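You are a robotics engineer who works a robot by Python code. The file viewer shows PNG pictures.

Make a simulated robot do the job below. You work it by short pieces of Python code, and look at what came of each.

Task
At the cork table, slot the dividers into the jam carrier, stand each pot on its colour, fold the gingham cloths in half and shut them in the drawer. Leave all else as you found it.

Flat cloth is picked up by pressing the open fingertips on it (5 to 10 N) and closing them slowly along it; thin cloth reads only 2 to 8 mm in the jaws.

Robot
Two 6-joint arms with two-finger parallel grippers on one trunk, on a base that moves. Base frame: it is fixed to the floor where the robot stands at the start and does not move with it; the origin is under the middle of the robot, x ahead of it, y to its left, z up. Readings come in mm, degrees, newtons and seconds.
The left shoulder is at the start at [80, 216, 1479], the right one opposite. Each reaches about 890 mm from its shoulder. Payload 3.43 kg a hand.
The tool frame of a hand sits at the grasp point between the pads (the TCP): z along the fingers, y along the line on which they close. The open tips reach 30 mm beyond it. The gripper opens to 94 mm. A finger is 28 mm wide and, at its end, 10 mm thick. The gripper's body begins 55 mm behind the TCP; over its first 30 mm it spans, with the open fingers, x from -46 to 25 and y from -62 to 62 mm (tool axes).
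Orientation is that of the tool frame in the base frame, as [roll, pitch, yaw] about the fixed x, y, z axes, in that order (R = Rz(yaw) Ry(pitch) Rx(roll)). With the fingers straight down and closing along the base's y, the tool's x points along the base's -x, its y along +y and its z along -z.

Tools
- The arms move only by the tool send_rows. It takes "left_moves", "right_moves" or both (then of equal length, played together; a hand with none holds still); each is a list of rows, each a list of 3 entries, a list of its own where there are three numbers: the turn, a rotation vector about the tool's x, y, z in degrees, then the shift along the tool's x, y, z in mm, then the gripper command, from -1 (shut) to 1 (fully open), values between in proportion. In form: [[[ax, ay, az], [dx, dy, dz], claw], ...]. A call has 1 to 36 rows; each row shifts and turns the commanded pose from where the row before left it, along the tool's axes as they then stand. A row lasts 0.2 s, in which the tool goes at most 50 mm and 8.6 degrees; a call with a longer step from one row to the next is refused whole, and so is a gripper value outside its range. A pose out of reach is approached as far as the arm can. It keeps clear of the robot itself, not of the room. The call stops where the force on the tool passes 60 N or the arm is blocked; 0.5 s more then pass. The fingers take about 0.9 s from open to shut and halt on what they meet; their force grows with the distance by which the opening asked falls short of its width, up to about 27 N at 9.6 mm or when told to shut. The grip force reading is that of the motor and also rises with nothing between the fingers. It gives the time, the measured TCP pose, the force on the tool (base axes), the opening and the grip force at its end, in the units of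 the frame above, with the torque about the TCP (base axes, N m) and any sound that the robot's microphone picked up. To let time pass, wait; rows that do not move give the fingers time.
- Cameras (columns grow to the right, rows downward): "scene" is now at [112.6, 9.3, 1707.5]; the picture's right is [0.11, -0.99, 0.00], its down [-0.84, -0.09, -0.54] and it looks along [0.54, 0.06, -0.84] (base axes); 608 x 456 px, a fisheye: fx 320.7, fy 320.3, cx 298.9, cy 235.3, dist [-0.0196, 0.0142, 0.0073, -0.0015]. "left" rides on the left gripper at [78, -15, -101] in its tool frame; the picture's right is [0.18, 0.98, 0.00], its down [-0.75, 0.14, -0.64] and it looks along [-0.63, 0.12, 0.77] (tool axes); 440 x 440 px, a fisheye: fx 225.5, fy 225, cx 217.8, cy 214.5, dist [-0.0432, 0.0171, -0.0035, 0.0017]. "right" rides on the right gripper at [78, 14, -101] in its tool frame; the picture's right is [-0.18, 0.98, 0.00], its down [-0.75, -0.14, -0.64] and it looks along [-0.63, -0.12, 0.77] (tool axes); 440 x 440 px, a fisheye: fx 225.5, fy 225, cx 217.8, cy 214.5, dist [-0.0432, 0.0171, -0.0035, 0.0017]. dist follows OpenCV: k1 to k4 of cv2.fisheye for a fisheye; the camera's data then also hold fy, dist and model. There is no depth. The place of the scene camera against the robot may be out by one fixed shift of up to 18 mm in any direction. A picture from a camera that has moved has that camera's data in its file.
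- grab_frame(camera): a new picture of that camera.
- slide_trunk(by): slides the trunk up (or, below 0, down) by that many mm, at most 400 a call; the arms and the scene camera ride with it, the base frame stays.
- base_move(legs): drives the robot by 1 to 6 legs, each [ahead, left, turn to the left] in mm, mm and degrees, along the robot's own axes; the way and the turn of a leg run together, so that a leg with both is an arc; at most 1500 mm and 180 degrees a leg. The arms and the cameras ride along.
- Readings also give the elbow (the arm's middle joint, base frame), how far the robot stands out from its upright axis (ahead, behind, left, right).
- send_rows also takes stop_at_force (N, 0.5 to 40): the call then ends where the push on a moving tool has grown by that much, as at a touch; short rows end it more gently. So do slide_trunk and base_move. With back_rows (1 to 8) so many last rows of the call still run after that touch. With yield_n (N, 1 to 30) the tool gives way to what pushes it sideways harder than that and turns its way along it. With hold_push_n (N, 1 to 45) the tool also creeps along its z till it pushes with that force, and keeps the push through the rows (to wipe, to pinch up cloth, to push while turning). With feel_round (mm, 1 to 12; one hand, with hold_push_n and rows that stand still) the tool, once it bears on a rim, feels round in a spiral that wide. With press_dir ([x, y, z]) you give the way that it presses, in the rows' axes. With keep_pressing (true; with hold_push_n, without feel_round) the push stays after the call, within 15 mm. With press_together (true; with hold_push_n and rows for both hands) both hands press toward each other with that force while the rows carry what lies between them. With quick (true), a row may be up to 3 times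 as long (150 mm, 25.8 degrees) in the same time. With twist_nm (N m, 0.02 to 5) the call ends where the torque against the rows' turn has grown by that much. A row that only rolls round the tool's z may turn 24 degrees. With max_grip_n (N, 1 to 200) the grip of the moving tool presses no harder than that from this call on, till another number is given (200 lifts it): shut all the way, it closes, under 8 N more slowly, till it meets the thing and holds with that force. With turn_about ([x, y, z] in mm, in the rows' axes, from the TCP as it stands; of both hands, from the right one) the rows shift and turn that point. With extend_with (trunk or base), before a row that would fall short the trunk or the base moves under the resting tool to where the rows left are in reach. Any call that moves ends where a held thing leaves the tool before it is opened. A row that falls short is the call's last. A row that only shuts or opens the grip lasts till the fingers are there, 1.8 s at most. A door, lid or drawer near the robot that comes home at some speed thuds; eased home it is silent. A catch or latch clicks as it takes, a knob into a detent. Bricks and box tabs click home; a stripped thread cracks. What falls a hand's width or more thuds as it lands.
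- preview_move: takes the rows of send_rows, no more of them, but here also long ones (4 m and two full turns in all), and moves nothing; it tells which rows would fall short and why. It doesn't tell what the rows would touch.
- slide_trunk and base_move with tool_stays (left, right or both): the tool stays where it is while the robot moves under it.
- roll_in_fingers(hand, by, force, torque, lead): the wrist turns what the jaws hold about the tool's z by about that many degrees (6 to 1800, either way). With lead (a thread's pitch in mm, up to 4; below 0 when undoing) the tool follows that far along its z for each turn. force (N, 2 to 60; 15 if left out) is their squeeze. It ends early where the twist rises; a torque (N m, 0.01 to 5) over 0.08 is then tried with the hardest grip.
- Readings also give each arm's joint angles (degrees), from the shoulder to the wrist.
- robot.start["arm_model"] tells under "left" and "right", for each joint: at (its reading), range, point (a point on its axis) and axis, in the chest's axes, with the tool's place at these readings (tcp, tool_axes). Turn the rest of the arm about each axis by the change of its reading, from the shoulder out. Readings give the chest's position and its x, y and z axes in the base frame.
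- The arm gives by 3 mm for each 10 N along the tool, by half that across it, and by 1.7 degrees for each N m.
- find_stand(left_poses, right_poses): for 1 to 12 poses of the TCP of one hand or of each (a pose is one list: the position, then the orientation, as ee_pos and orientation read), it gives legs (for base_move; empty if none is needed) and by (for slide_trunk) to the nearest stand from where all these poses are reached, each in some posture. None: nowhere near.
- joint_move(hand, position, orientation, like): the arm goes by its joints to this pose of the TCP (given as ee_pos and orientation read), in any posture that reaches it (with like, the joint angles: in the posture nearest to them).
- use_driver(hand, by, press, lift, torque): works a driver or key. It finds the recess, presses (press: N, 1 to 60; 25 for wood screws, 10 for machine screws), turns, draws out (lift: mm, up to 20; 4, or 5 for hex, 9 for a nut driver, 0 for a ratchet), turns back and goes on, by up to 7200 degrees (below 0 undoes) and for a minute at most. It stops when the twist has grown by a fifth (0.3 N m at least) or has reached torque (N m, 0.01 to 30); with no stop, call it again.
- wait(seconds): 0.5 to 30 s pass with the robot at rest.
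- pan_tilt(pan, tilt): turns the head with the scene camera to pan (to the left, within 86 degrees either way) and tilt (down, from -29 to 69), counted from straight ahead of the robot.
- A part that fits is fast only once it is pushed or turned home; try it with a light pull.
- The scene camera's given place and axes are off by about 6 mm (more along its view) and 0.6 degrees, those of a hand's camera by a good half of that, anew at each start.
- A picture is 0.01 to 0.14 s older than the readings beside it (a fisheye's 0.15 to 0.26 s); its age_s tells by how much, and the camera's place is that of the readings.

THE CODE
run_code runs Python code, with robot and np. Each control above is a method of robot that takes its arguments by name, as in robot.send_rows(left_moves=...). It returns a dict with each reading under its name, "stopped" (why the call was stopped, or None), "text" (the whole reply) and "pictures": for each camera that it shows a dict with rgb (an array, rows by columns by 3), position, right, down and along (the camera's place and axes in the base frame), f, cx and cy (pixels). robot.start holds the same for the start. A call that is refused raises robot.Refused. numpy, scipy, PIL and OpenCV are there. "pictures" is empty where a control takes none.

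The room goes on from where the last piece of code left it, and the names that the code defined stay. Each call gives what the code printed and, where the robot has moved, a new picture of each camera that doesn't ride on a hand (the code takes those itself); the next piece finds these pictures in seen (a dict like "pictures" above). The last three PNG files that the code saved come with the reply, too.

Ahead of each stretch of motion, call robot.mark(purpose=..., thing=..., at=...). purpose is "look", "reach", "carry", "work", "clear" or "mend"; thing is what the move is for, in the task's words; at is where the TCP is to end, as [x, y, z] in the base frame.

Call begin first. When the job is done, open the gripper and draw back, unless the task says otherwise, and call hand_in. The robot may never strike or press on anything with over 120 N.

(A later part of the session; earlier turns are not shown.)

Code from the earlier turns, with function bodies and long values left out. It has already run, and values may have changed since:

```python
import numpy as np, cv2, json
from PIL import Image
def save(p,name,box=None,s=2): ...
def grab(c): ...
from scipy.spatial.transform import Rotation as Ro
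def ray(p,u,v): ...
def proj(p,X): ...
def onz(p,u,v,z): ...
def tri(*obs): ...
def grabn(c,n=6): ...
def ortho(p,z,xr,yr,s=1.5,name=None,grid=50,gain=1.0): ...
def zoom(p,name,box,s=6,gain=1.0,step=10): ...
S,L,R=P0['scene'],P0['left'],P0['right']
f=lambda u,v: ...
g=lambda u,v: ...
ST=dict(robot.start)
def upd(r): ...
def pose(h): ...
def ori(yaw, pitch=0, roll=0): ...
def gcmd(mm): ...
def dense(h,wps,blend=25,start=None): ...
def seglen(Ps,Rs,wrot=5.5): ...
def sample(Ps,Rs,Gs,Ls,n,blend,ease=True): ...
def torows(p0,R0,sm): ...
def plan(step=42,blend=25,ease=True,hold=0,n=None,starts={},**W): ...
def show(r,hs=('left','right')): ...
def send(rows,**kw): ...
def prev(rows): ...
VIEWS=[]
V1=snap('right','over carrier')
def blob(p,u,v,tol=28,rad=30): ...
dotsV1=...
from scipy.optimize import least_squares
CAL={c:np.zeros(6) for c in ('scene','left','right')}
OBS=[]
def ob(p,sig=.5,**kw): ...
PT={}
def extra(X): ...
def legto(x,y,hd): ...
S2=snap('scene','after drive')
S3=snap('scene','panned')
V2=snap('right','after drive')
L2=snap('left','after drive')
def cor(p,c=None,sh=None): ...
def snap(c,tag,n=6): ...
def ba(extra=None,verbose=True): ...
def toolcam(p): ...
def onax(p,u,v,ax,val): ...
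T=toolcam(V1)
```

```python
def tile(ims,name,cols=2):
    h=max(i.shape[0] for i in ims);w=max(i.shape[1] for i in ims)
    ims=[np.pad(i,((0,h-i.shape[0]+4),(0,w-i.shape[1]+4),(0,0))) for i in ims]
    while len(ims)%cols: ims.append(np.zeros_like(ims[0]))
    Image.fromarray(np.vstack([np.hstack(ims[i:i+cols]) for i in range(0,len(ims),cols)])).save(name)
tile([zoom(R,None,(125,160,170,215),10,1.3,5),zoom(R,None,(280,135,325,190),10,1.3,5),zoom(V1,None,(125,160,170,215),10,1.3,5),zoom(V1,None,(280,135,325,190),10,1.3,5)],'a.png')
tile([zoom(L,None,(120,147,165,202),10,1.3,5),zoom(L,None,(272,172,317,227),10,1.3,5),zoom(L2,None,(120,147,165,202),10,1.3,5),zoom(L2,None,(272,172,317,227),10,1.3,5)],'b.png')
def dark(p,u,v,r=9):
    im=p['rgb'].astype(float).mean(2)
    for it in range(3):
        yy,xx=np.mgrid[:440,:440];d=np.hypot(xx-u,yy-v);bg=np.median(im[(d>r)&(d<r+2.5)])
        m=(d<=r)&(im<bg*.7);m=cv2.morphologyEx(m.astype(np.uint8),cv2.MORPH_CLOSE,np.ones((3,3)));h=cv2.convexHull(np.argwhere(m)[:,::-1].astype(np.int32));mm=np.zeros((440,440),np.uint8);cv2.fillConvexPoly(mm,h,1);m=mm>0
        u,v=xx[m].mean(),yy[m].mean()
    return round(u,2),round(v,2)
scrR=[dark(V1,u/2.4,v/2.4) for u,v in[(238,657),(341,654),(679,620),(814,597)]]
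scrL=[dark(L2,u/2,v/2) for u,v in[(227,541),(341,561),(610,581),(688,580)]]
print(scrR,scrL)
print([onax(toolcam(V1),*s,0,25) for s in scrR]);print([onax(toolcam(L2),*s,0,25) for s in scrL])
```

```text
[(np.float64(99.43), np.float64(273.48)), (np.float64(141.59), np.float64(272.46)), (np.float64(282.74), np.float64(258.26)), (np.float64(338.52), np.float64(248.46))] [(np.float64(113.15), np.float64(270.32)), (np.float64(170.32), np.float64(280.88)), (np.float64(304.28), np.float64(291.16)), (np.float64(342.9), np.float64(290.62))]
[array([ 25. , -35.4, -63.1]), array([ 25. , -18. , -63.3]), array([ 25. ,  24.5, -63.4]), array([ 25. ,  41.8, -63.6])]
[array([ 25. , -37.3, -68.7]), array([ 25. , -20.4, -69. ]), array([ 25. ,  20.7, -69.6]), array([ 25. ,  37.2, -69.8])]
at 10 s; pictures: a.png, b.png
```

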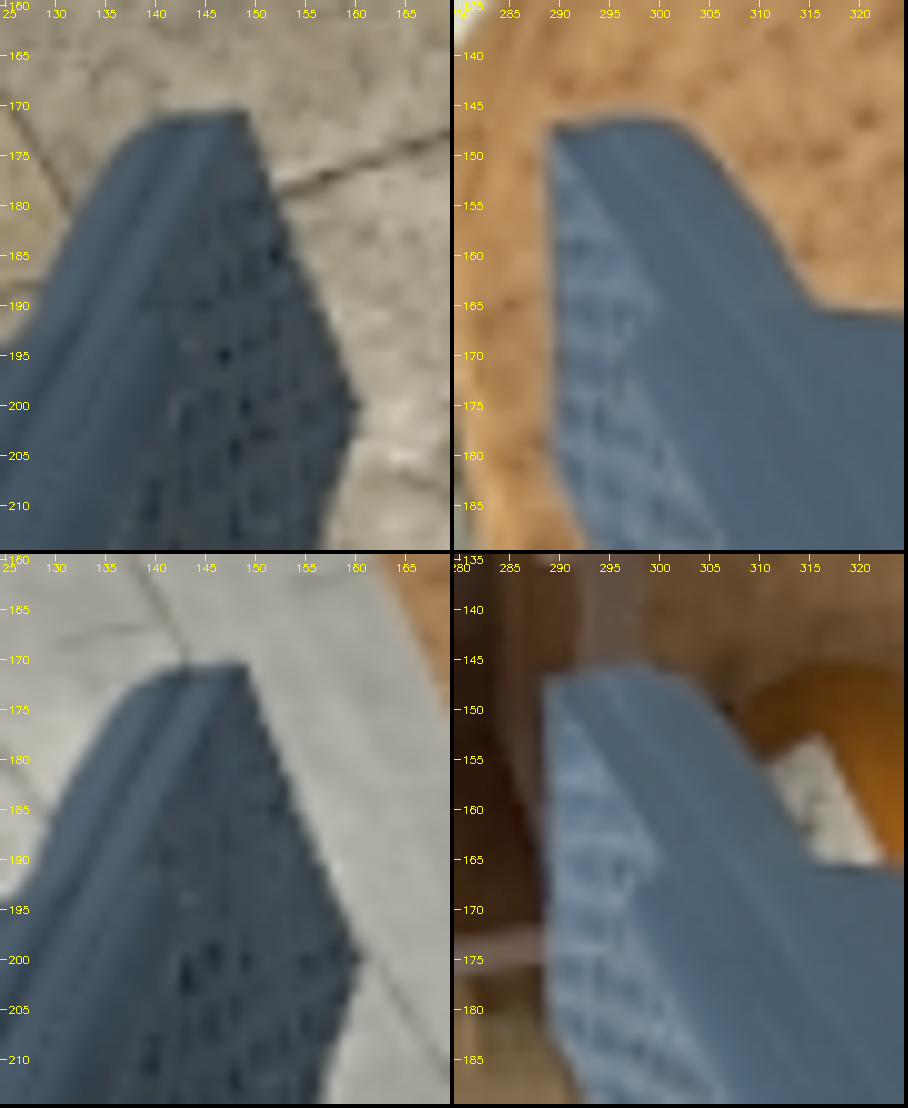

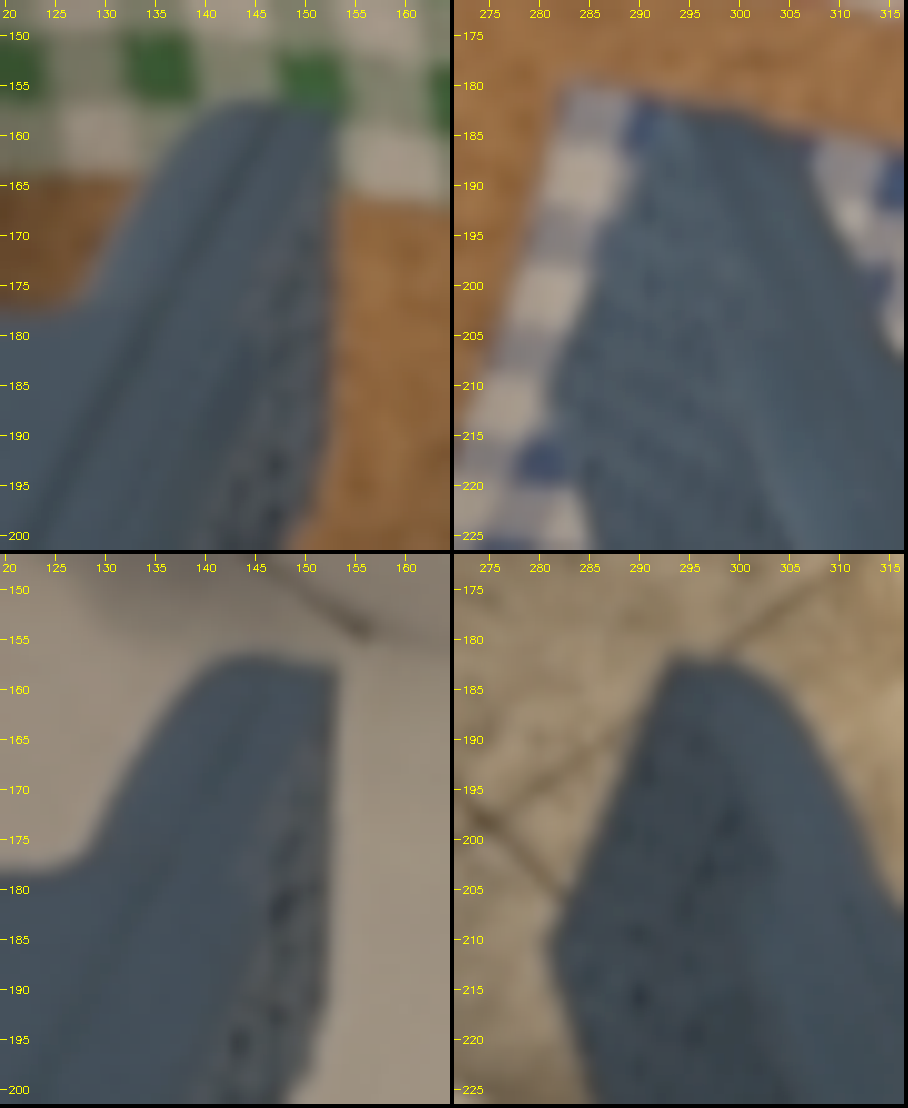

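```python
GOBS={'right':(V1,np.array([(149.2,170.4),(160.5,200),(288.3,146.8),(288.8,181)]+scrR)),'left':(L2,np.array([(153.4,157.7),(152.4,191.5),(292.8,181.4),(280.6,211)]+scrL))}
GP=np.array([14,14,30,47,25,-66,38,21.])
def gpts(gp):
    a,b,zt,w,xs,zs,y1,y2=gp
    return np.array([[a,-w,zt],[-b,-w,zt],[a,w,zt],[-b,w,zt],[xs,-y1,zs],[xs,-y2,zs],[xs,y2,zs],[xs,y1,zs]])
from scipy.sparse import lil_matrix
def ba(extra=None,verbose=True):
    global GP
    names=sorted({o[1] for o in OBS if sum(q[1]==o[1] for q in OBS)>1})
    obs=[o for o in OBS if o[1] in names]
    X0=np.array([PT[n] if n in PT else tri(*[(cor(o[0]),o[2],o[3]) for o in obs if o[1]==n])[0] for n in names])
    cams=['scene','left','right'];views=list({id(o[0]):o[0] for o in obs}.values())
    sg={'scene':[4,4,7,.6,.6,.6],'left':[3,3,3,.35,.35,.35],'right':[3,3,3,.35,.35,.35]}
    grp=[[k for k,o in enumerate(obs) if o[0] is v] for v in views]
    idx=np.array([names.index(o[1]) for o in obs]);UV=np.array([o[2:4] for o in obs],float);SG=np.array([o[4] for o in obs])
    nv=len(views)
    def res(x,raw=False):
        gp=x[:8];sh=x[8:11];x=x[11:]
        C=x[:18].reshape(3,6);D=x[18:18+6*nv].reshape(-1,6);X=x[18+6*nv:].reshape(-1,3)
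        e=np.zeros((len(obs),2))
        for i,v in enumerate(views):
            q=cor(v,C[cams.index(v['cam'])]+D[i],sh);e[grp[i]]=proj(q,X[idx[grp[i]]])-UV[grp[i]]
        ge=[proj(cor(v,C[cams.index(h)]),v['tcp']+v['R'].apply(gpts(gp)))-uv for h,(v,uv) in GOBS.items()]
        if raw: return e,ge
        out=[np.concatenate(ge).ravel()/.4,(gp-[14,14,30,47,25,-66,38,21])/[1,1,.7,.4,2,9,9,9],[(gp[0]-gp[1])/.2],sh/9,(e/SG[:,None]).ravel(),(C/np.array([sg[c] for c in cams])).ravel(),(D/np.array([.4,.4,.4,.06,.06,.06])).ravel()]
        if extra: out.append(np.array(extra(dict(zip(names,X)))).ravel())
        return np.concatenate(out)
    s=least_squares(res,np.r_[GP,CAL['shift'],np.concatenate([CAL[c] for c in cams]),np.zeros(6*nv),X0.ravel()],loss='soft_l1',f_scale=2,max_nfev=20)
    GP=s.x[:8];CAL['shift']=s.x[8:11];x=s.x[11:]
    for i,c in enumerate(cams): CAL[c]=x[6*i:6*i+6]
    for i,v in enumerate(views): v['D']=x[18+6*i:24+6*i]
    for n,X in zip(names,x[18+6*nv:].reshape(-1,3)): PT[n]=X
    e,ge=res(s.x,True)
    if verbose:
        for c in CAL: print(c,np.round(CAL[c],2).tolist())
        print('GP',GP,[np.abs(q).max().round(2) for q in ge])
        for n in names:
            m=idx==names.index(n);k=np.abs(e[m]).max(1).argmax();o=[q for q in obs if q[1]==n][k]
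            print(n,PT[n],'maxres %.1f'%np.abs(e[m]).max(),o[0]['cam'],o[0]['tag'])
ba(extra)
```

```text
scene [-1.51, 3.13, 2.8, -0.16, 0.08, 0.07]
left [-4.41, -3.65, -1.46, 0.02, -0.01, -0.11]
right [-1.49, 3.15, 0.51, -0.35, 0.12, -0.17]
shift [-1.96, 1.36, -15.89]
GP [ 13.3  13.3  29.7  47.4  24.1 -63.9  38.9  21.4] [np.float64(0.59), np.float64(0.45)]
d_blue [720.9 -53.6 866.9] maxres 0.2 scene after drive
d_green [656.2 -63.9 866.9] maxres 0.1 right after drive
d_orange [710.7  10.7 866.9] maxres 0.4 scene start
d_purple [785.8 -43.3 866.9] maxres 0.2 left start
d_red [646.4   0.5 866.9] maxres 0.3 scene after drive
d_yellow [775.6  21.  866.9] maxres 0.3 scene start
gFL [658.4 306.8 875.3] maxres 1.3 right over carrier
gFR [691.7  66.  870.1] maxres 1.6 right over carrier
gNR [446.9  36.4 861.6] maxres 0.6 right start
lgL [930.2 125.1 922.2] maxres 0.5 scene start
lgR [968.3 -72.  922.3] maxres 0.4 right over carrier
lg_slotL [943.5  57.6 922.4] maxres 0.4 scene panned
lg_slotR [954.9  -6.7 922.5] maxres 0.5 right over carrier
lid_blue [903.4 196.2 934.9] maxres 0.6 scene panned
lid_green [753.1 185.1 937.3] maxres 3.2 left start
lid_orange [817.1 120.8 942. ] maxres 0.2 scene panned
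lid_purple [882.3 311.3 938. ] maxres 0.5 scene panned
lid_red [782.4 300.1 939.1] maxres 3.3 left start
lid_yellow [544.8 -46.  938.8] maxres 1.0 right start
rimFR [834.4 -77.4 907.5] maxres 0.5 left start
rimNL [597.6  36.5 907.4] maxres 0.3 scene start
rimNR [ 621.1 -111.8  907.3] maxres 1.0 scene start
s1L [868.4  76.8 922.4] maxres 1.0 scene after drive
s1R [893.2 -53.8 922.3] maxres 0.6 scene panned
s2L [903.7  83.5 921.9] maxres 0.9 scene start
sw1 [ 991.4   92.8 1232.7] maxres 0.1 scene start
sw2 [ 993.1   92.3 1172.3] maxres 0.1 scene start
at 10 s; pictures: none, as the robot has not moved
```

```python
rows=plan(right=[([850,5,1005],ori(90,2),50),([922,21,992],ori(101,0),40)],blend=40)
prev(rows)
robot.mark(purpose='reach',thing='long divider',at=[949,26,930])
r=send(rows)
V3=snap('right','above rack')
save(V3,'r.png',None,2.4)
ortho(cor(V3),922,(800,1040),(-120,160),3.6,'o.png',grid=20,gain=1.2);
```

```text
every row is in reach
right pos [922.1, 20.8, 992.8] ori [-180.0, 0.1, -79.0] F [0.8, 0.8, 0.6] T [-0.22, -0.04, -0.03] gap 40.9 gf 0.0 q [45.7, 31.7, 0.0, 66.3, 0.1, -98.0, -104.6]
t 13.9 stopped None chest [177.3, 160.7, 1478.5] base [178.4, 158.2, 42.1] []
  >> right joints allow a turn about the tool's z of: [270.0, -60.0]
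at 14 s; pictures: scene, r.png, o.png
```

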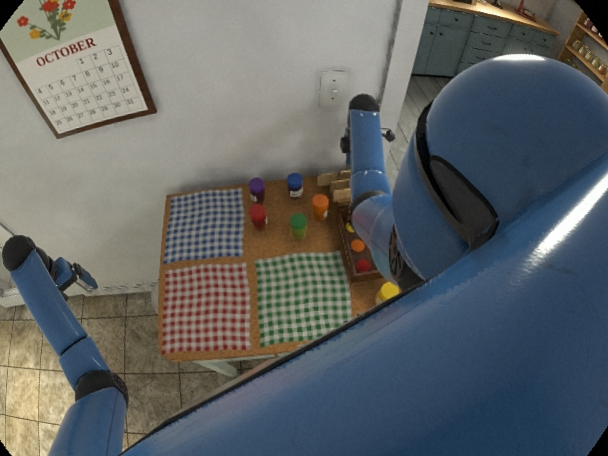

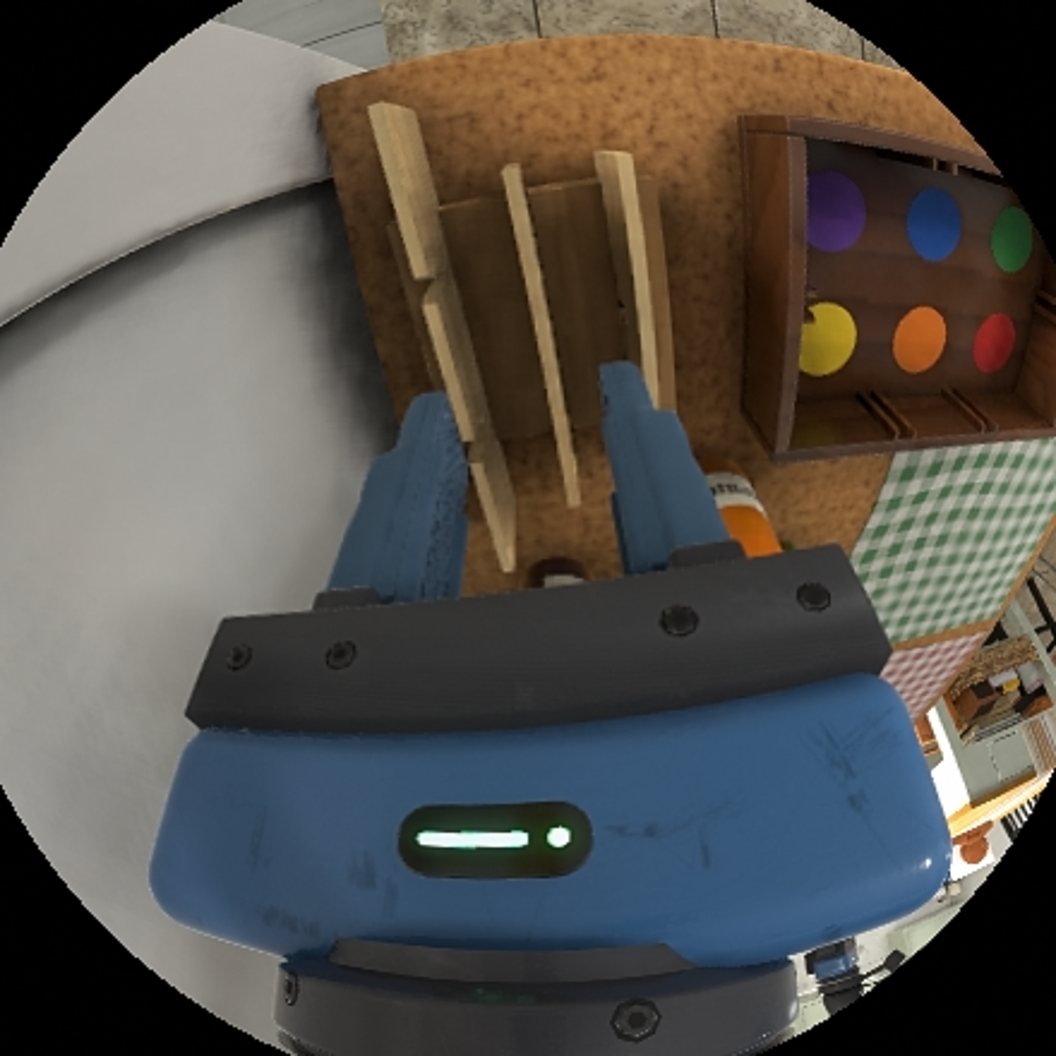

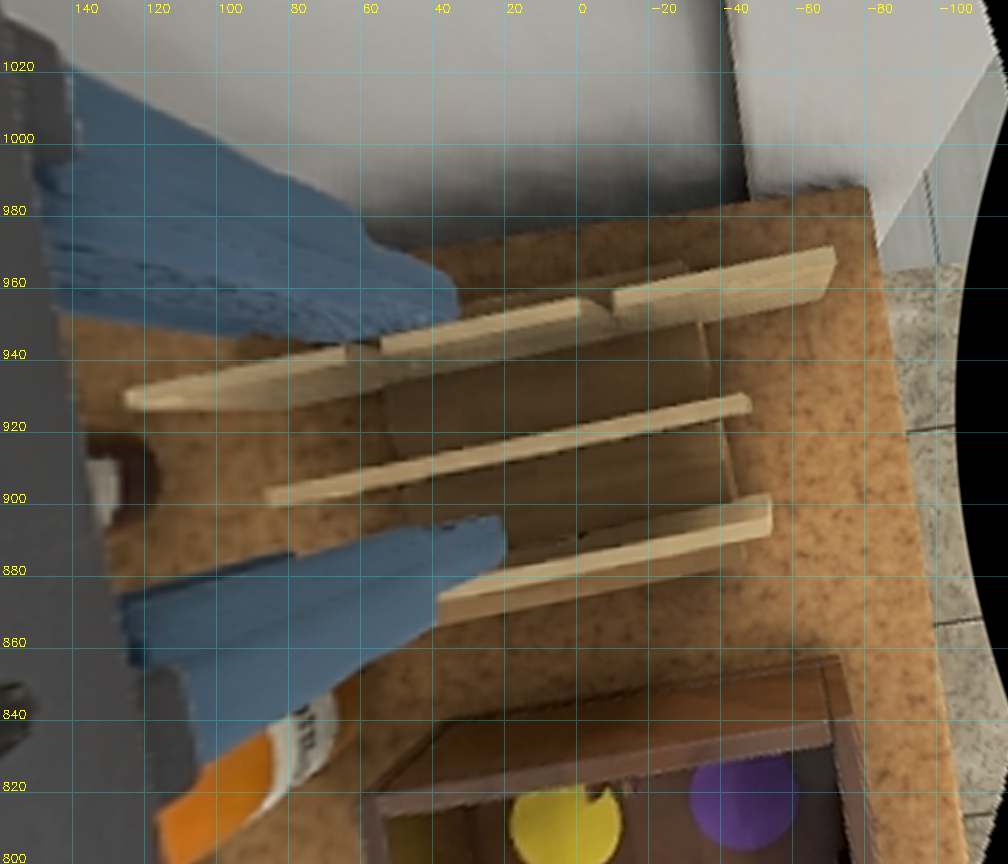

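```python
tile([zoom(V3,None,(145,35,275,130),8,1.2,5),zoom(V3,None,(170,165,300,245),8,1.2,5)],'a.png',1)
zoom(V3,'b.png',(295,40,440,200),7,1.5,5)
tile([zoom(V2,None,b,12,1.8,5) for b in [(185,10,225,40),(222,155,262,185),(142,85,182,115),(262,58,302,88),(163,130,203,160),(265,110,305,140)]],'c.png',2)
```

```text
at 14 s; pictures: a.png, b.png, c.png
```

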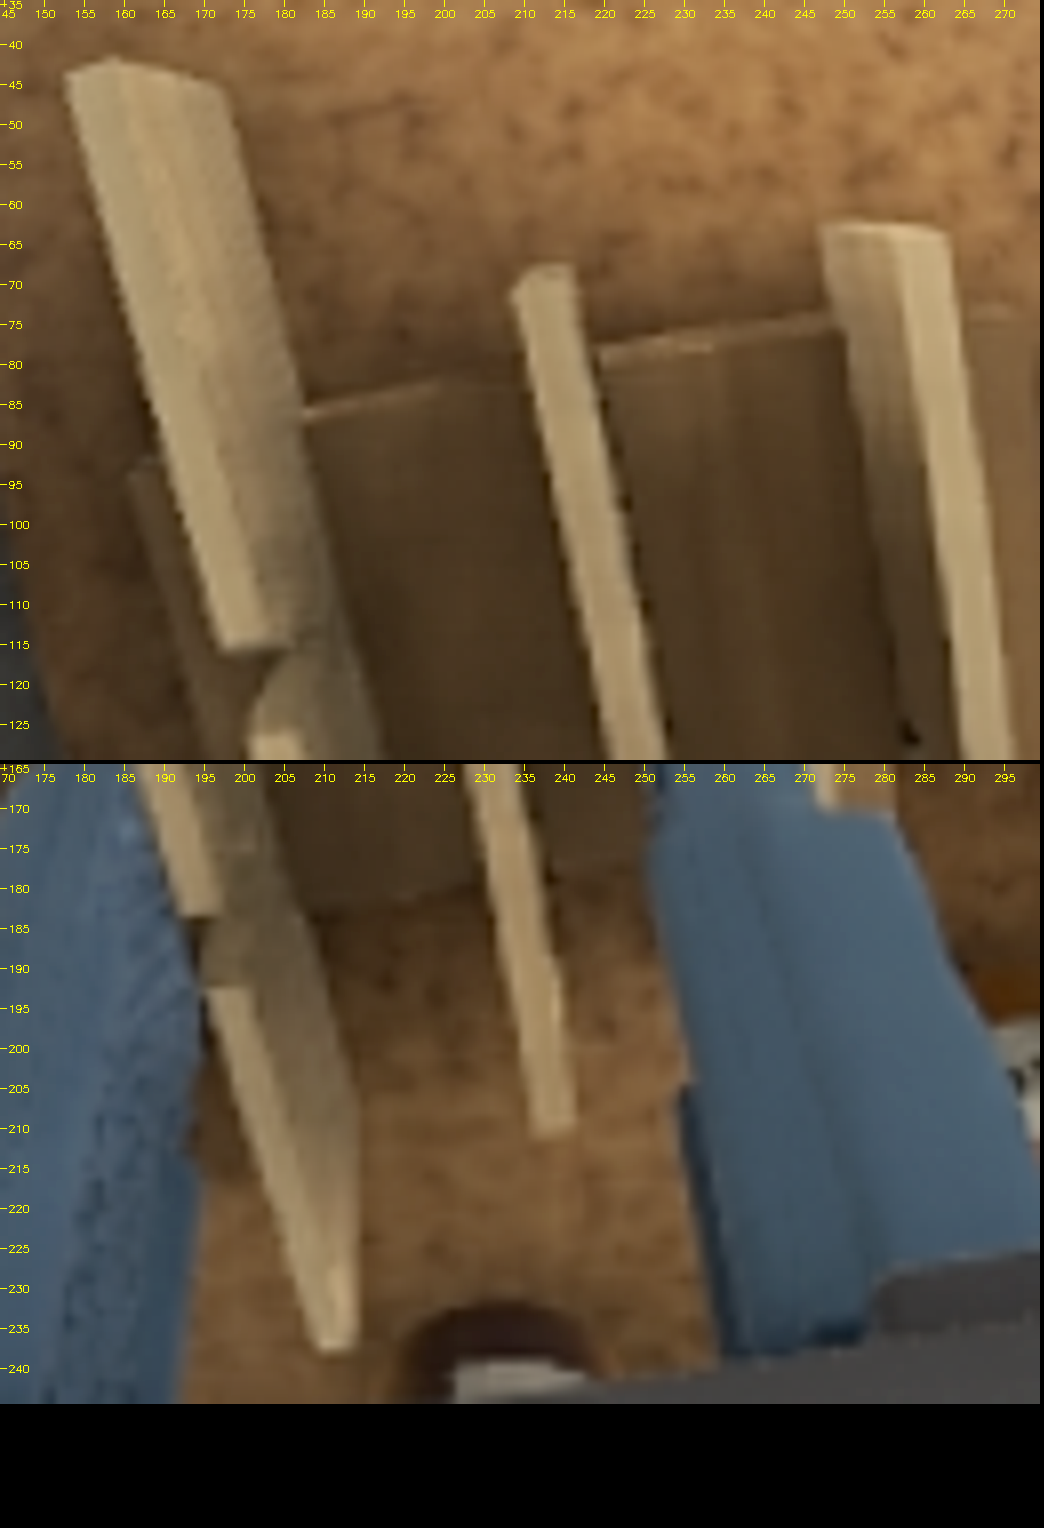

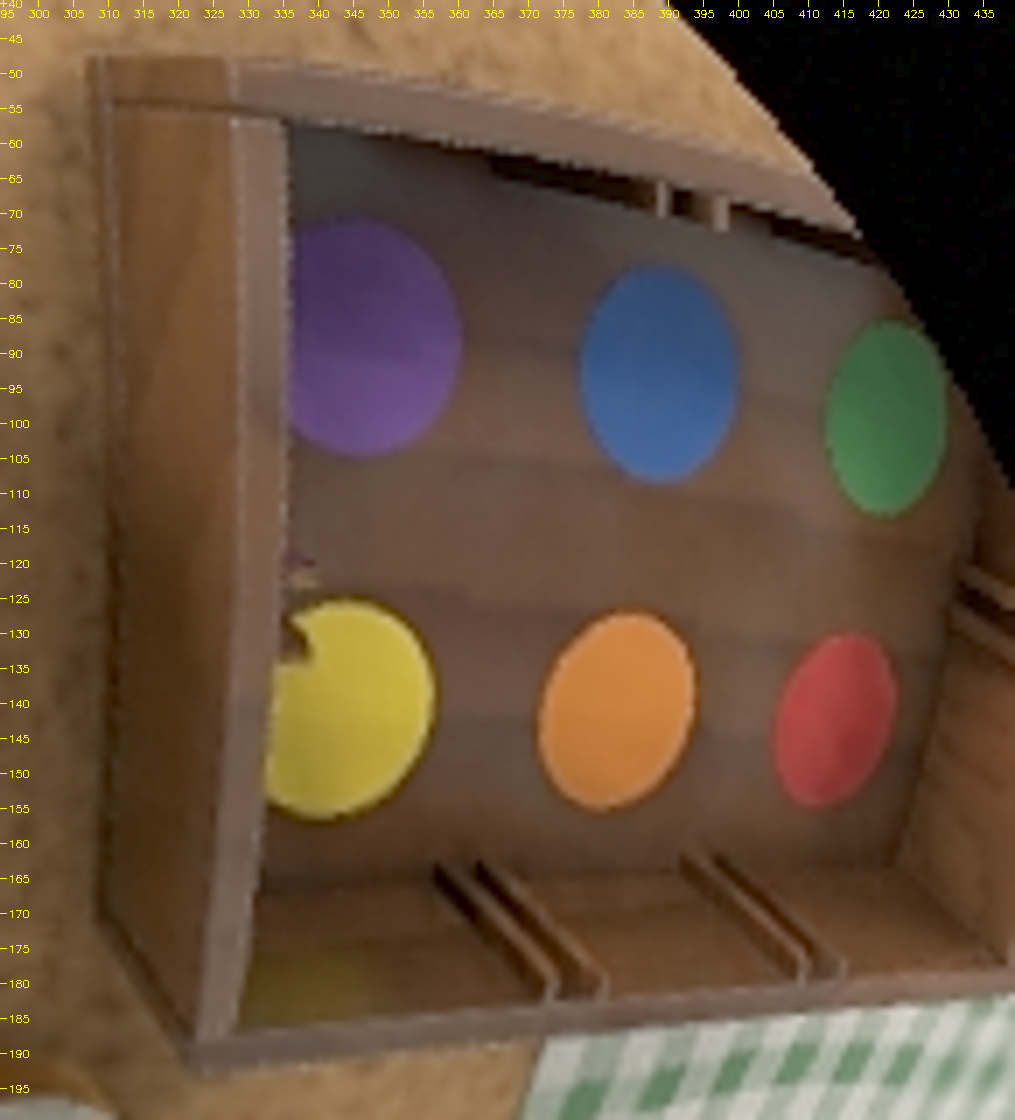

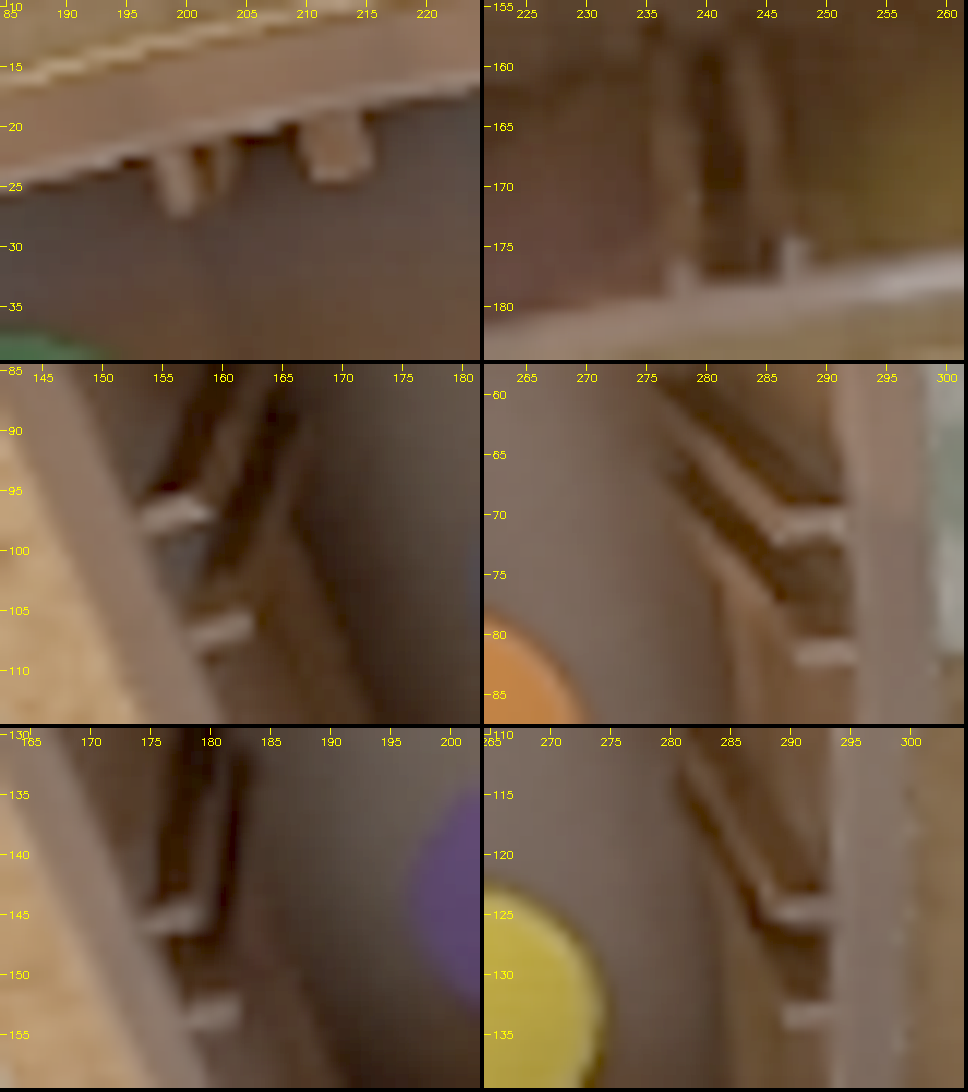

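```python
def dotc(p,X,rad=20,z=None):
    q=cor(p);X=np.array(X,float);c=X.copy()
    lab=cv2.cvtColor(p['rgb'].astype(np.float32)/255,cv2.COLOR_RGB2LAB)
    for it in range(2):
        an=np.radians(np.arange(0,360,6));rs=np.arange(rad-6,rad+6.01,.2)
        Pp=c+np.stack([np.cos(an)[:,None]*rs,np.sin(an)[:,None]*rs,0*an[:,None]*rs],-1)
        uv=proj(q,Pp).astype(np.float32);v=cv2.remap(lab,uv[...,0],uv[...,1],cv2.INTER_LINEAR)[...,1:]
        a=v[:,:6].mean(1);b=v[:,-6:].mean(1);d=a-b;t=((v-b[:,None])*d[:,None]).sum(2)/(d*d).sum(1)[:,None]
        re=rs[0]+np.clip(t,0,1).sum(1)*.2-.1
        pts=c[:2]+np.stack([np.cos(an),np.sin(an)],1)*re[:,None];ok=np.linalg.norm(d,axis=1)>.5*np.median(np.linalg.norm(d,axis=1))
        s=least_squares(lambda x:np.linalg.norm(pts[ok]-x[:2],axis=1)-x[2],np.r_[c[:2],rad],loss='cauchy',f_scale=.3)
        c[:2]=s.x[:2];rad=s.x[2]
    return proj(q,c),c,rad
OBS=[o for o in OBS if not(o[1].startswith('d_') and o[0]['cam']=='right')]
for V in (V1,V2,V3):
    for k in dotsV1:
        uv,c,rad=dotc(V,PT['d_'+k],19);print(V['tag'],k,c,round(rad,1))
        ob(V,.25 if not(V is V3 and k in('purple','yellow','green')) else .4,**{'d_'+k:uv})
ob(V3,.5,lgR=(155.5,42.7),lgL=(211.5,237.6),lg_slotR=(176.3,120.7),lg_slotL=(196.2,188),s2L=(238.7,210.6),s1R=(259.7,63.3),rimFR=(327.3,48),rimFL=(321.8,192.6))
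ob(V2,.5,gF1=(238,177.2),gF2=(247.3,175.5),gL2a=(290.7,124.7),gL2b=(291.5,133.3),gL1a=(289,70.7),gL1b=(290,81.6),gR2a=(176.7,145.3),gR2b=(180.2,153.2),gN1=(199,24.7),gN2=(213.3,21.7),gR1a=(156.2,96.8),gR1b=(160,106.6))
ob(V3,.5,gL2a=(380.5,180.3),gL2b=(373.6,181),gL1a=(415,177.7),gL1b=(409.4,178.3),gR2a=(397.7,70),gR2b=(389.4,68))
ba(extra)
```

```text
over carrier green [656.6 -64.1 866.9] 19.8
over carrier red [646.4   1.  866.9] 19.9
over carrier blue [721.7 -53.9 866.9] 20.0
over carrier orange [711.6  11.3 866.9] 20.1
over carrier purple [787.1 -43.4 866.9] 19.8
over carrier yellow [776.8  21.6 866.9] 20.2
after drive green [656.8 -64.1 866.9] 19.8
after drive red [646.6   1.  866.9] 19.9
after drive blue [721.9 -53.9 866.9] 20.0
after drive orange [711.7  11.3 866.9] 20.1
after drive purple [787.3 -43.5 866.9] 19.9
after drive yellow [776.8  21.5 866.9] 20.1
above rack green [655.3 -65.  866.9] 19.8
above rack red [644.8  -0.  866.9] 19.8
above rack blue [720.4 -54.3 866.9] 20.0
above rack orange [709.7  10.7 866.9] 20.0
above rack purple [785.7 -43.6 866.9] 19.9
above rack yellow [774.8  21.6 866.9] 20.0
scene [-1.77, 3.21, 2.61, -0.13, 0.08, 0.01]
left [-4.25, -3.99, -1.63, -0.13, -0.07, -0.15]
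right [-1.56, 2.77, 0.34, -0.52, 0.13, -0.11]
shift [-2.0, 1.13, -15.91]
GP [ 13.3  13.3  29.6  47.4  24.5 -64.1  38.8  21.3] [np.float64(0.52), np.float64(0.44)]
d_blue [721.2 -53.7 868.1] maxres 0.1 scene after drive
d_green [656.4 -63.8 868.1] maxres 0.2 right above rack
d_orange [711.   11.1 868.2] maxres 0.3 scene start
d_purple [786.3 -43.3 868.2] maxres 0.2 left start
d_red [646.2   0.8 868.2] maxres 0.2 scene panned
d_yellow [775.8  21.4 868.3] maxres 0.3 right above rack
gFL [658.7 306.6 875.8] maxres 1.3 right over carrier
gFR [692.1  66.  870.8] maxres 1.4 right over carrier
gL1a [667.   36.3 910.4] maxres 0.3 right above rack
gL1b [678.9  38.5 910.5] maxres 0.3 right above rack
gL2a [732.2  46.7 909.9] maxres 0.3 right above rack
gL2b [743.8  48.8 910.5] maxres 0.1 right above rack
gNR [447.4  36.3 861.8] maxres 0.6 right start
gR2a [752.5 -81.7 909.5] maxres 0.0 right after drive
gR2b [764.5 -79.8 909.9] maxres 0.0 right after drive
lgL [929.7 124.8 923. ] maxres 0.4 scene panned
lgR [969.1 -71.7 923.1] maxres 0.6 right over carrier
lg_slotL [942.9  58.  923.9] maxres 0.4 scene panned
lg_slotR [956.2  -6.2 923.2] maxres 0.6 scene after drive
lid_blue [903.4 196.4 935.8] maxres 0.6 scene panned
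lid_green [753.3 185.  938. ] maxres 3.1 left start
lid_orange [817.2 121.  942.8] maxres 0.2 scene panned
lid_purple [882.5 311.4 938.7] maxres 0.5 scene panned
lid_red [782.6 300.1 939.7] maxres 3.2 left start
lid_yellow [545.1 -46.  939.2] maxres 1.1 right start
rimFR [834.6 -77.9 908.4] maxres 0.9 right over carrier
rimNL [597.8  36.2 908.3] maxres 0.4 scene start
rimNR [ 621.2 -111.4  908.3] maxres 0.9 scene start
s1L [868.5  76.9 923.4] maxres 0.9 scene after drive
s1R [893.9 -53.7 923. ] maxres 0.6 scene panned
s2L [902.4  84.3 923.9] maxres 1.5 right over carrier
sw1 [ 990.9   93.3 1233.8] maxres 0.1 scene start
sw2 [ 992.7   92.8 1173.4] maxres 0.1 scene start
at 14 s; pictures: none, as the robot has not moved
```

```python
def onplane(p,u,v,X0,n):
    d=ray(p,u,v);return p['position']+d*((np.array(X0)-p['position'])@n)/(d@n)
a=np.radians(11.34);nn=np.array([np.cos(a),np.sin(a),0])
print('long bottom corner',onplane(cor(V3),172.5,46,np.array([949.4,26.6,923])-2.4*nn,nn),onplane(cor(V3),214.3,208,np.array([949.4,26.6,923])-2.4*nn,nn))
print('rack top',onplane(cor(V3),182.5,86,np.array([949.4,26.6,923])-2.4*nn,nn),onplane(cor(V3),206.5,182.5,np.array([949.4,26.6,923])-2.4*nn,nn))
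print('table corner',onz(cor(V3),132,37,862))
rows=plan(right=[([949.2,26.4,970],ori(101.3),24),([949.4,26.4,931],None,22)],blend=10,step=16)
prev(rows)
robot.mark(purpose='reach',thing='long divider',at=[949.4,26.4,931])
r=send(rows,stop_at_force=8)
V4=snap('right','round long');save(V4,'r.png',None,2.4)
```

```text
long bottom corner [966.5 -70.8 871. ] [926.8 127.1 867.5]
rack top [957.9 -28.1 871.6] [935.7  82.7 875.9]
table corner [1009.5  -88.   862. ]
every row is in reach
right pos [949.5, 26.0, 929.7] ori [179.8, 0.1, -79.0] F [1.5, -1.0, 1.8] T [0.11, -0.15, 0.12] gap 23.9 gf 0.0 q [45.0, 40.4, 0.0, 39.7, 0.0, -80.2, -103.9]
t 17.3 stopped None chest [177.7, 160.8, 1478.5] base [178.4, 158.1, 42.1] []
  >> right joints allow a turn about the tool's z of: [270.0, -60.0]
at 17 s; pictures: scene, r.png
```

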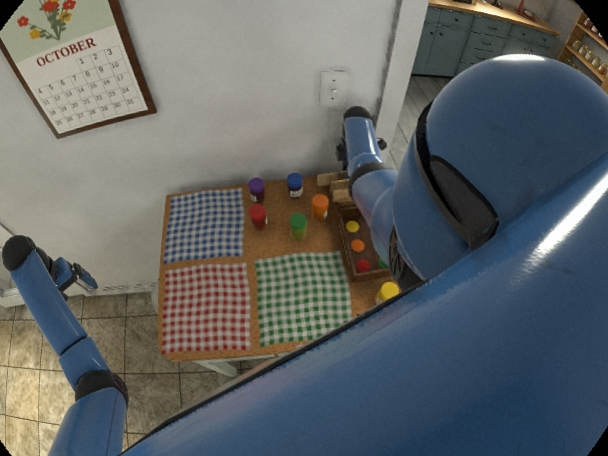

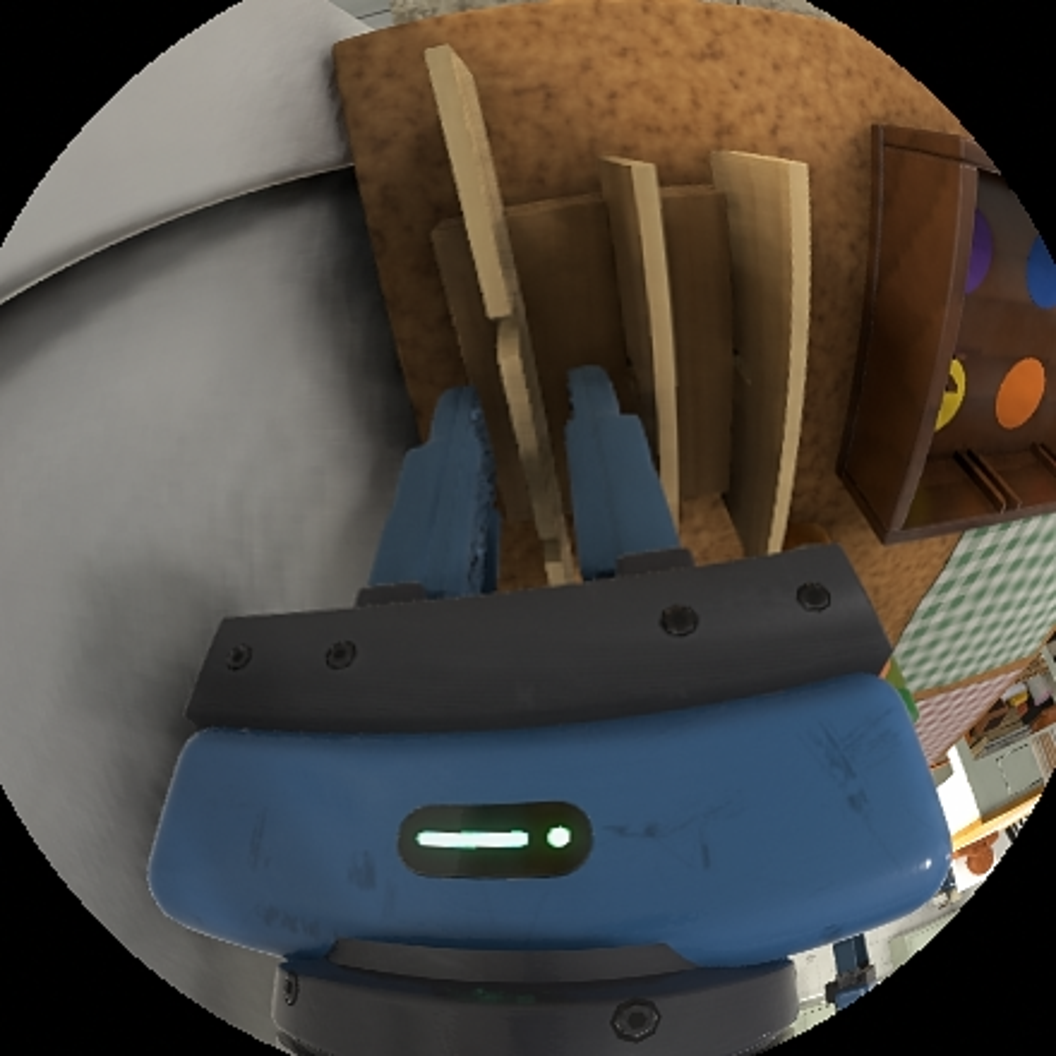

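```python
Z=[0,0,0]
def grip(h,mm,n=1,**kw):
    return send({h+'_moves':[[Z,Z,gcmd(mm)]]*n},**kw)
D=np.array([PT['d_'+k] for k in dotsV1]);CC=D.mean(0)
dv=(PT['d_yellow']+PT['d_purple']-PT['d_red']-PT['d_green'])/2;CY=np.degrees(np.arctan2(dv[1],dv[0]));print(CC,CY,np.linalg.norm(dv)/2)
robot.mark(purpose='reach',thing='long divider',at=[949.4,26.2,930])
r=grip('right',0)
V5=snap('right','gripped long')
if 1.5<r['right_finger_gap']<8:
    tgt=[CC[0],CC[1],982]
    robot.mark(purpose='carry',thing='long divider',at=[CC[0],CC[1],923])
    p,_=pose('right')
    rows=plan(right=[([p[0],p[1],1006],None,0),([p[0]-50,p[1]-8,1006],ori(98)),([CC[0]+15,CC[1]+3,1002],ori(CY+2)),(tgt,ori(CY))],blend=14,step=32)
    prev(rows);r=send(rows)
    V6=snap('right','long over carrier');save(V6,'r.png',None,2.4)
save(V5,'g.png',(110,0,330,260),3.5)
```

```text
[716.2 -21.3 868.2] 9.004017999545287 65.67418856037449
right pos [949.7, 26.1, 930.6] ori [-179.7, 0.0, -79.0] F [1.8, -0.5, 2.0] T [0.04, -0.13, 0.1] gap 4.1 gf 26.7 q [45.0, 39.8, 0.0, 40.9, 0.1, -80.4, -103.9]
t 18.1 stopped None chest [177.7, 160.8, 1478.5] base [178.4, 158.1, 42.1] []
  >> right joints allow a turn about the tool's z of: [270.0, -60.0]
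every row is in reach
right pos [716.0, -22.3, 982.4] ori [179.9, -0.3, -170.4] F [1.4, -0.6, 2.1] T [0.2, 0.01, 0.1] gap 3.9 gf 27.2 q [55.1, -0.6, 0.0, 110.3, 0.0, -109.9, -22.5]
t 22.9 stopped None chest [177.5, 160.8, 1478.5] base [178.4, 158.1, 42.1] []
  >> right joints allow a turn about the tool's z of: [190.0, -150.0]
at 23 s; pictures: scene, r.png, g.png
```

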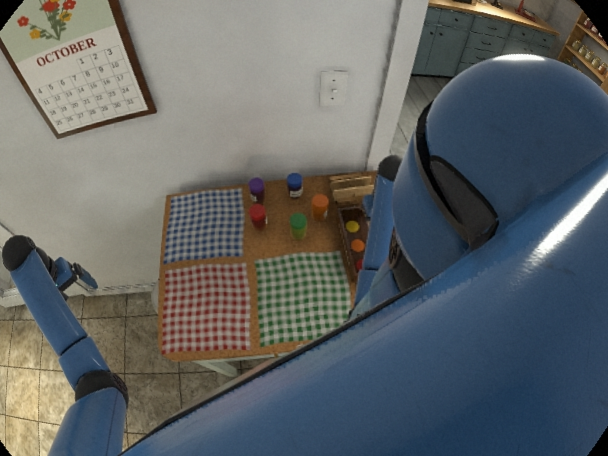

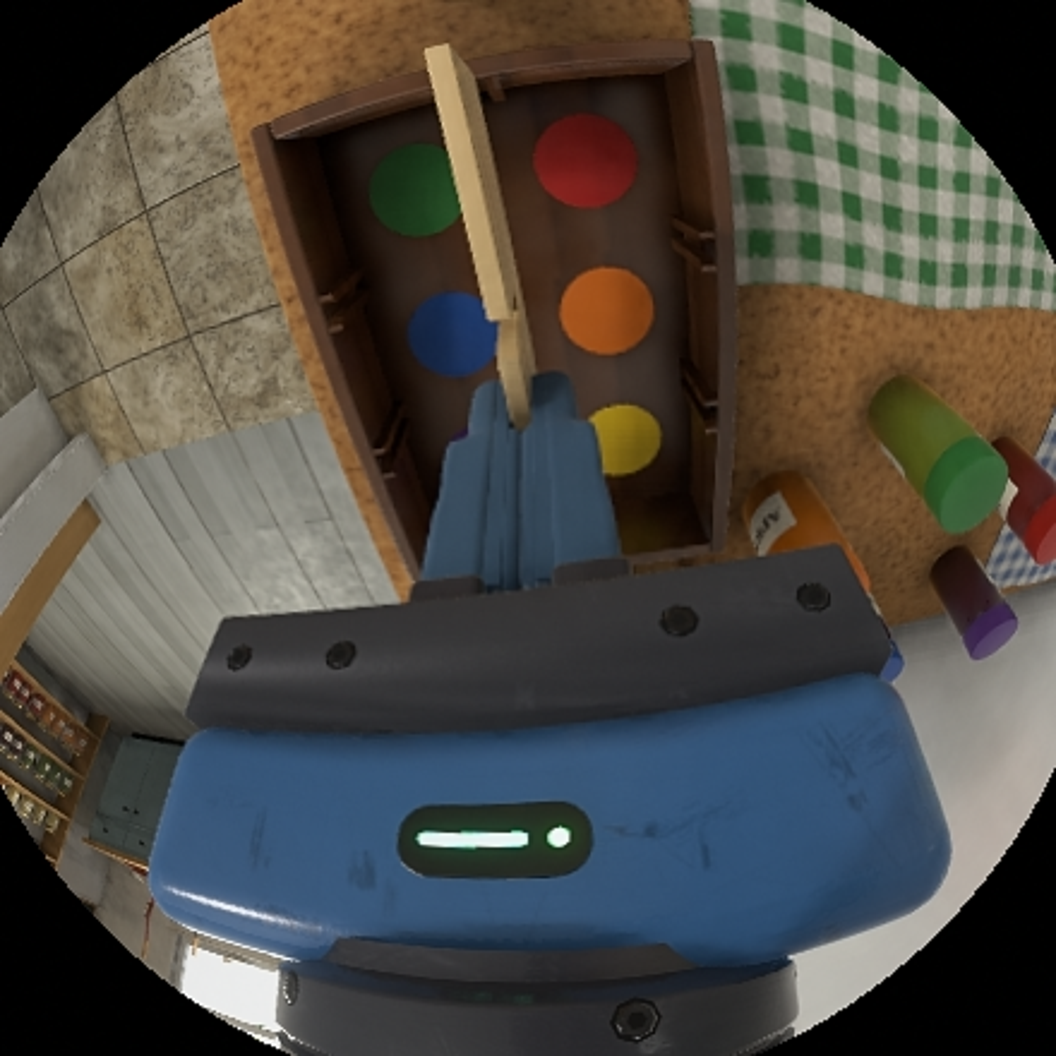

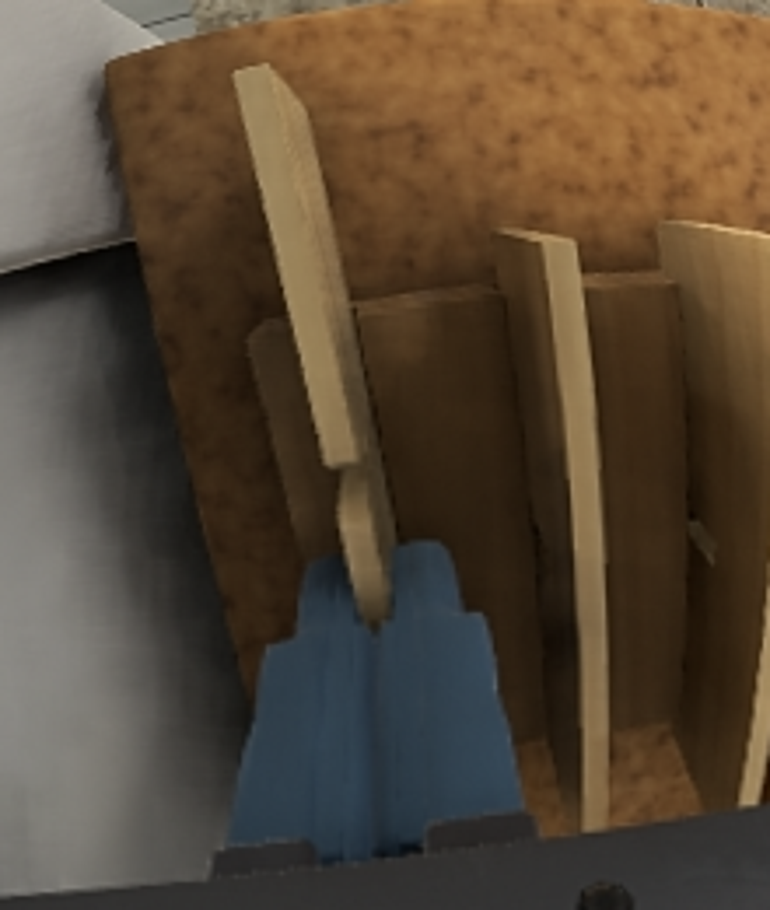

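```python
tile([zoom(V6,None,(165,10,225,60),10,1.3,5),zoom(V4,None,(165,10,225,60),10,1.3,5),zoom(V6,None,(185,115,245,165),10,1.3,5),zoom(V4,None,(185,115,245,165),10,1.3,5)],'a.png',2)
zoom(V4,'b.png',(240,50,350,110),10,1.3,5)
for k in ('green','red','blue','orange'):
    uv,c,rad=dotc(V6,PT['d_'+k],20);print(k,c,c-PT['d_'+k],round(rad,2))
    ob(V6,.25 if k in('red','orange') else .4,**{'d_'+k:uv})
Rc=Ro.from_euler('z',CY,degrees=True)
def cortho(p,z,name=None,s=4,ur=(-120,120),vr=(-85,85),gain=1.5,C=None,Rz=None):
    C=CC if C is None else C;Rz=Rc if Rz is None else Rz
    q=cor(p);t=dict(q);t['position']=Rz.inv().apply(q['position']-[C[0],C[1],0])
    for k in('right','down','along'): t[k]=Rz.inv().apply(q[k])
    return ortho(t,z,ur,vr,s,name,grid=20,gain=gain)
tile([cortho(V2,909.5),cortho(V6,909.5)],'c.png')
```

```text
green [657.2 -63.9 868.1] [ 0.7 -0.1  0. ] 19.69
red [646.9   0.8 868.2] [ 0.7 -0.   0. ] 19.81
blue [721.9 -53.8 868.1] [ 0.7 -0.1  0. ] 19.82
orange [711.7  11.1 868.2] [0.7 0.  0. ] 19.91
at 23 s; pictures: a.png, b.png, c.png
```

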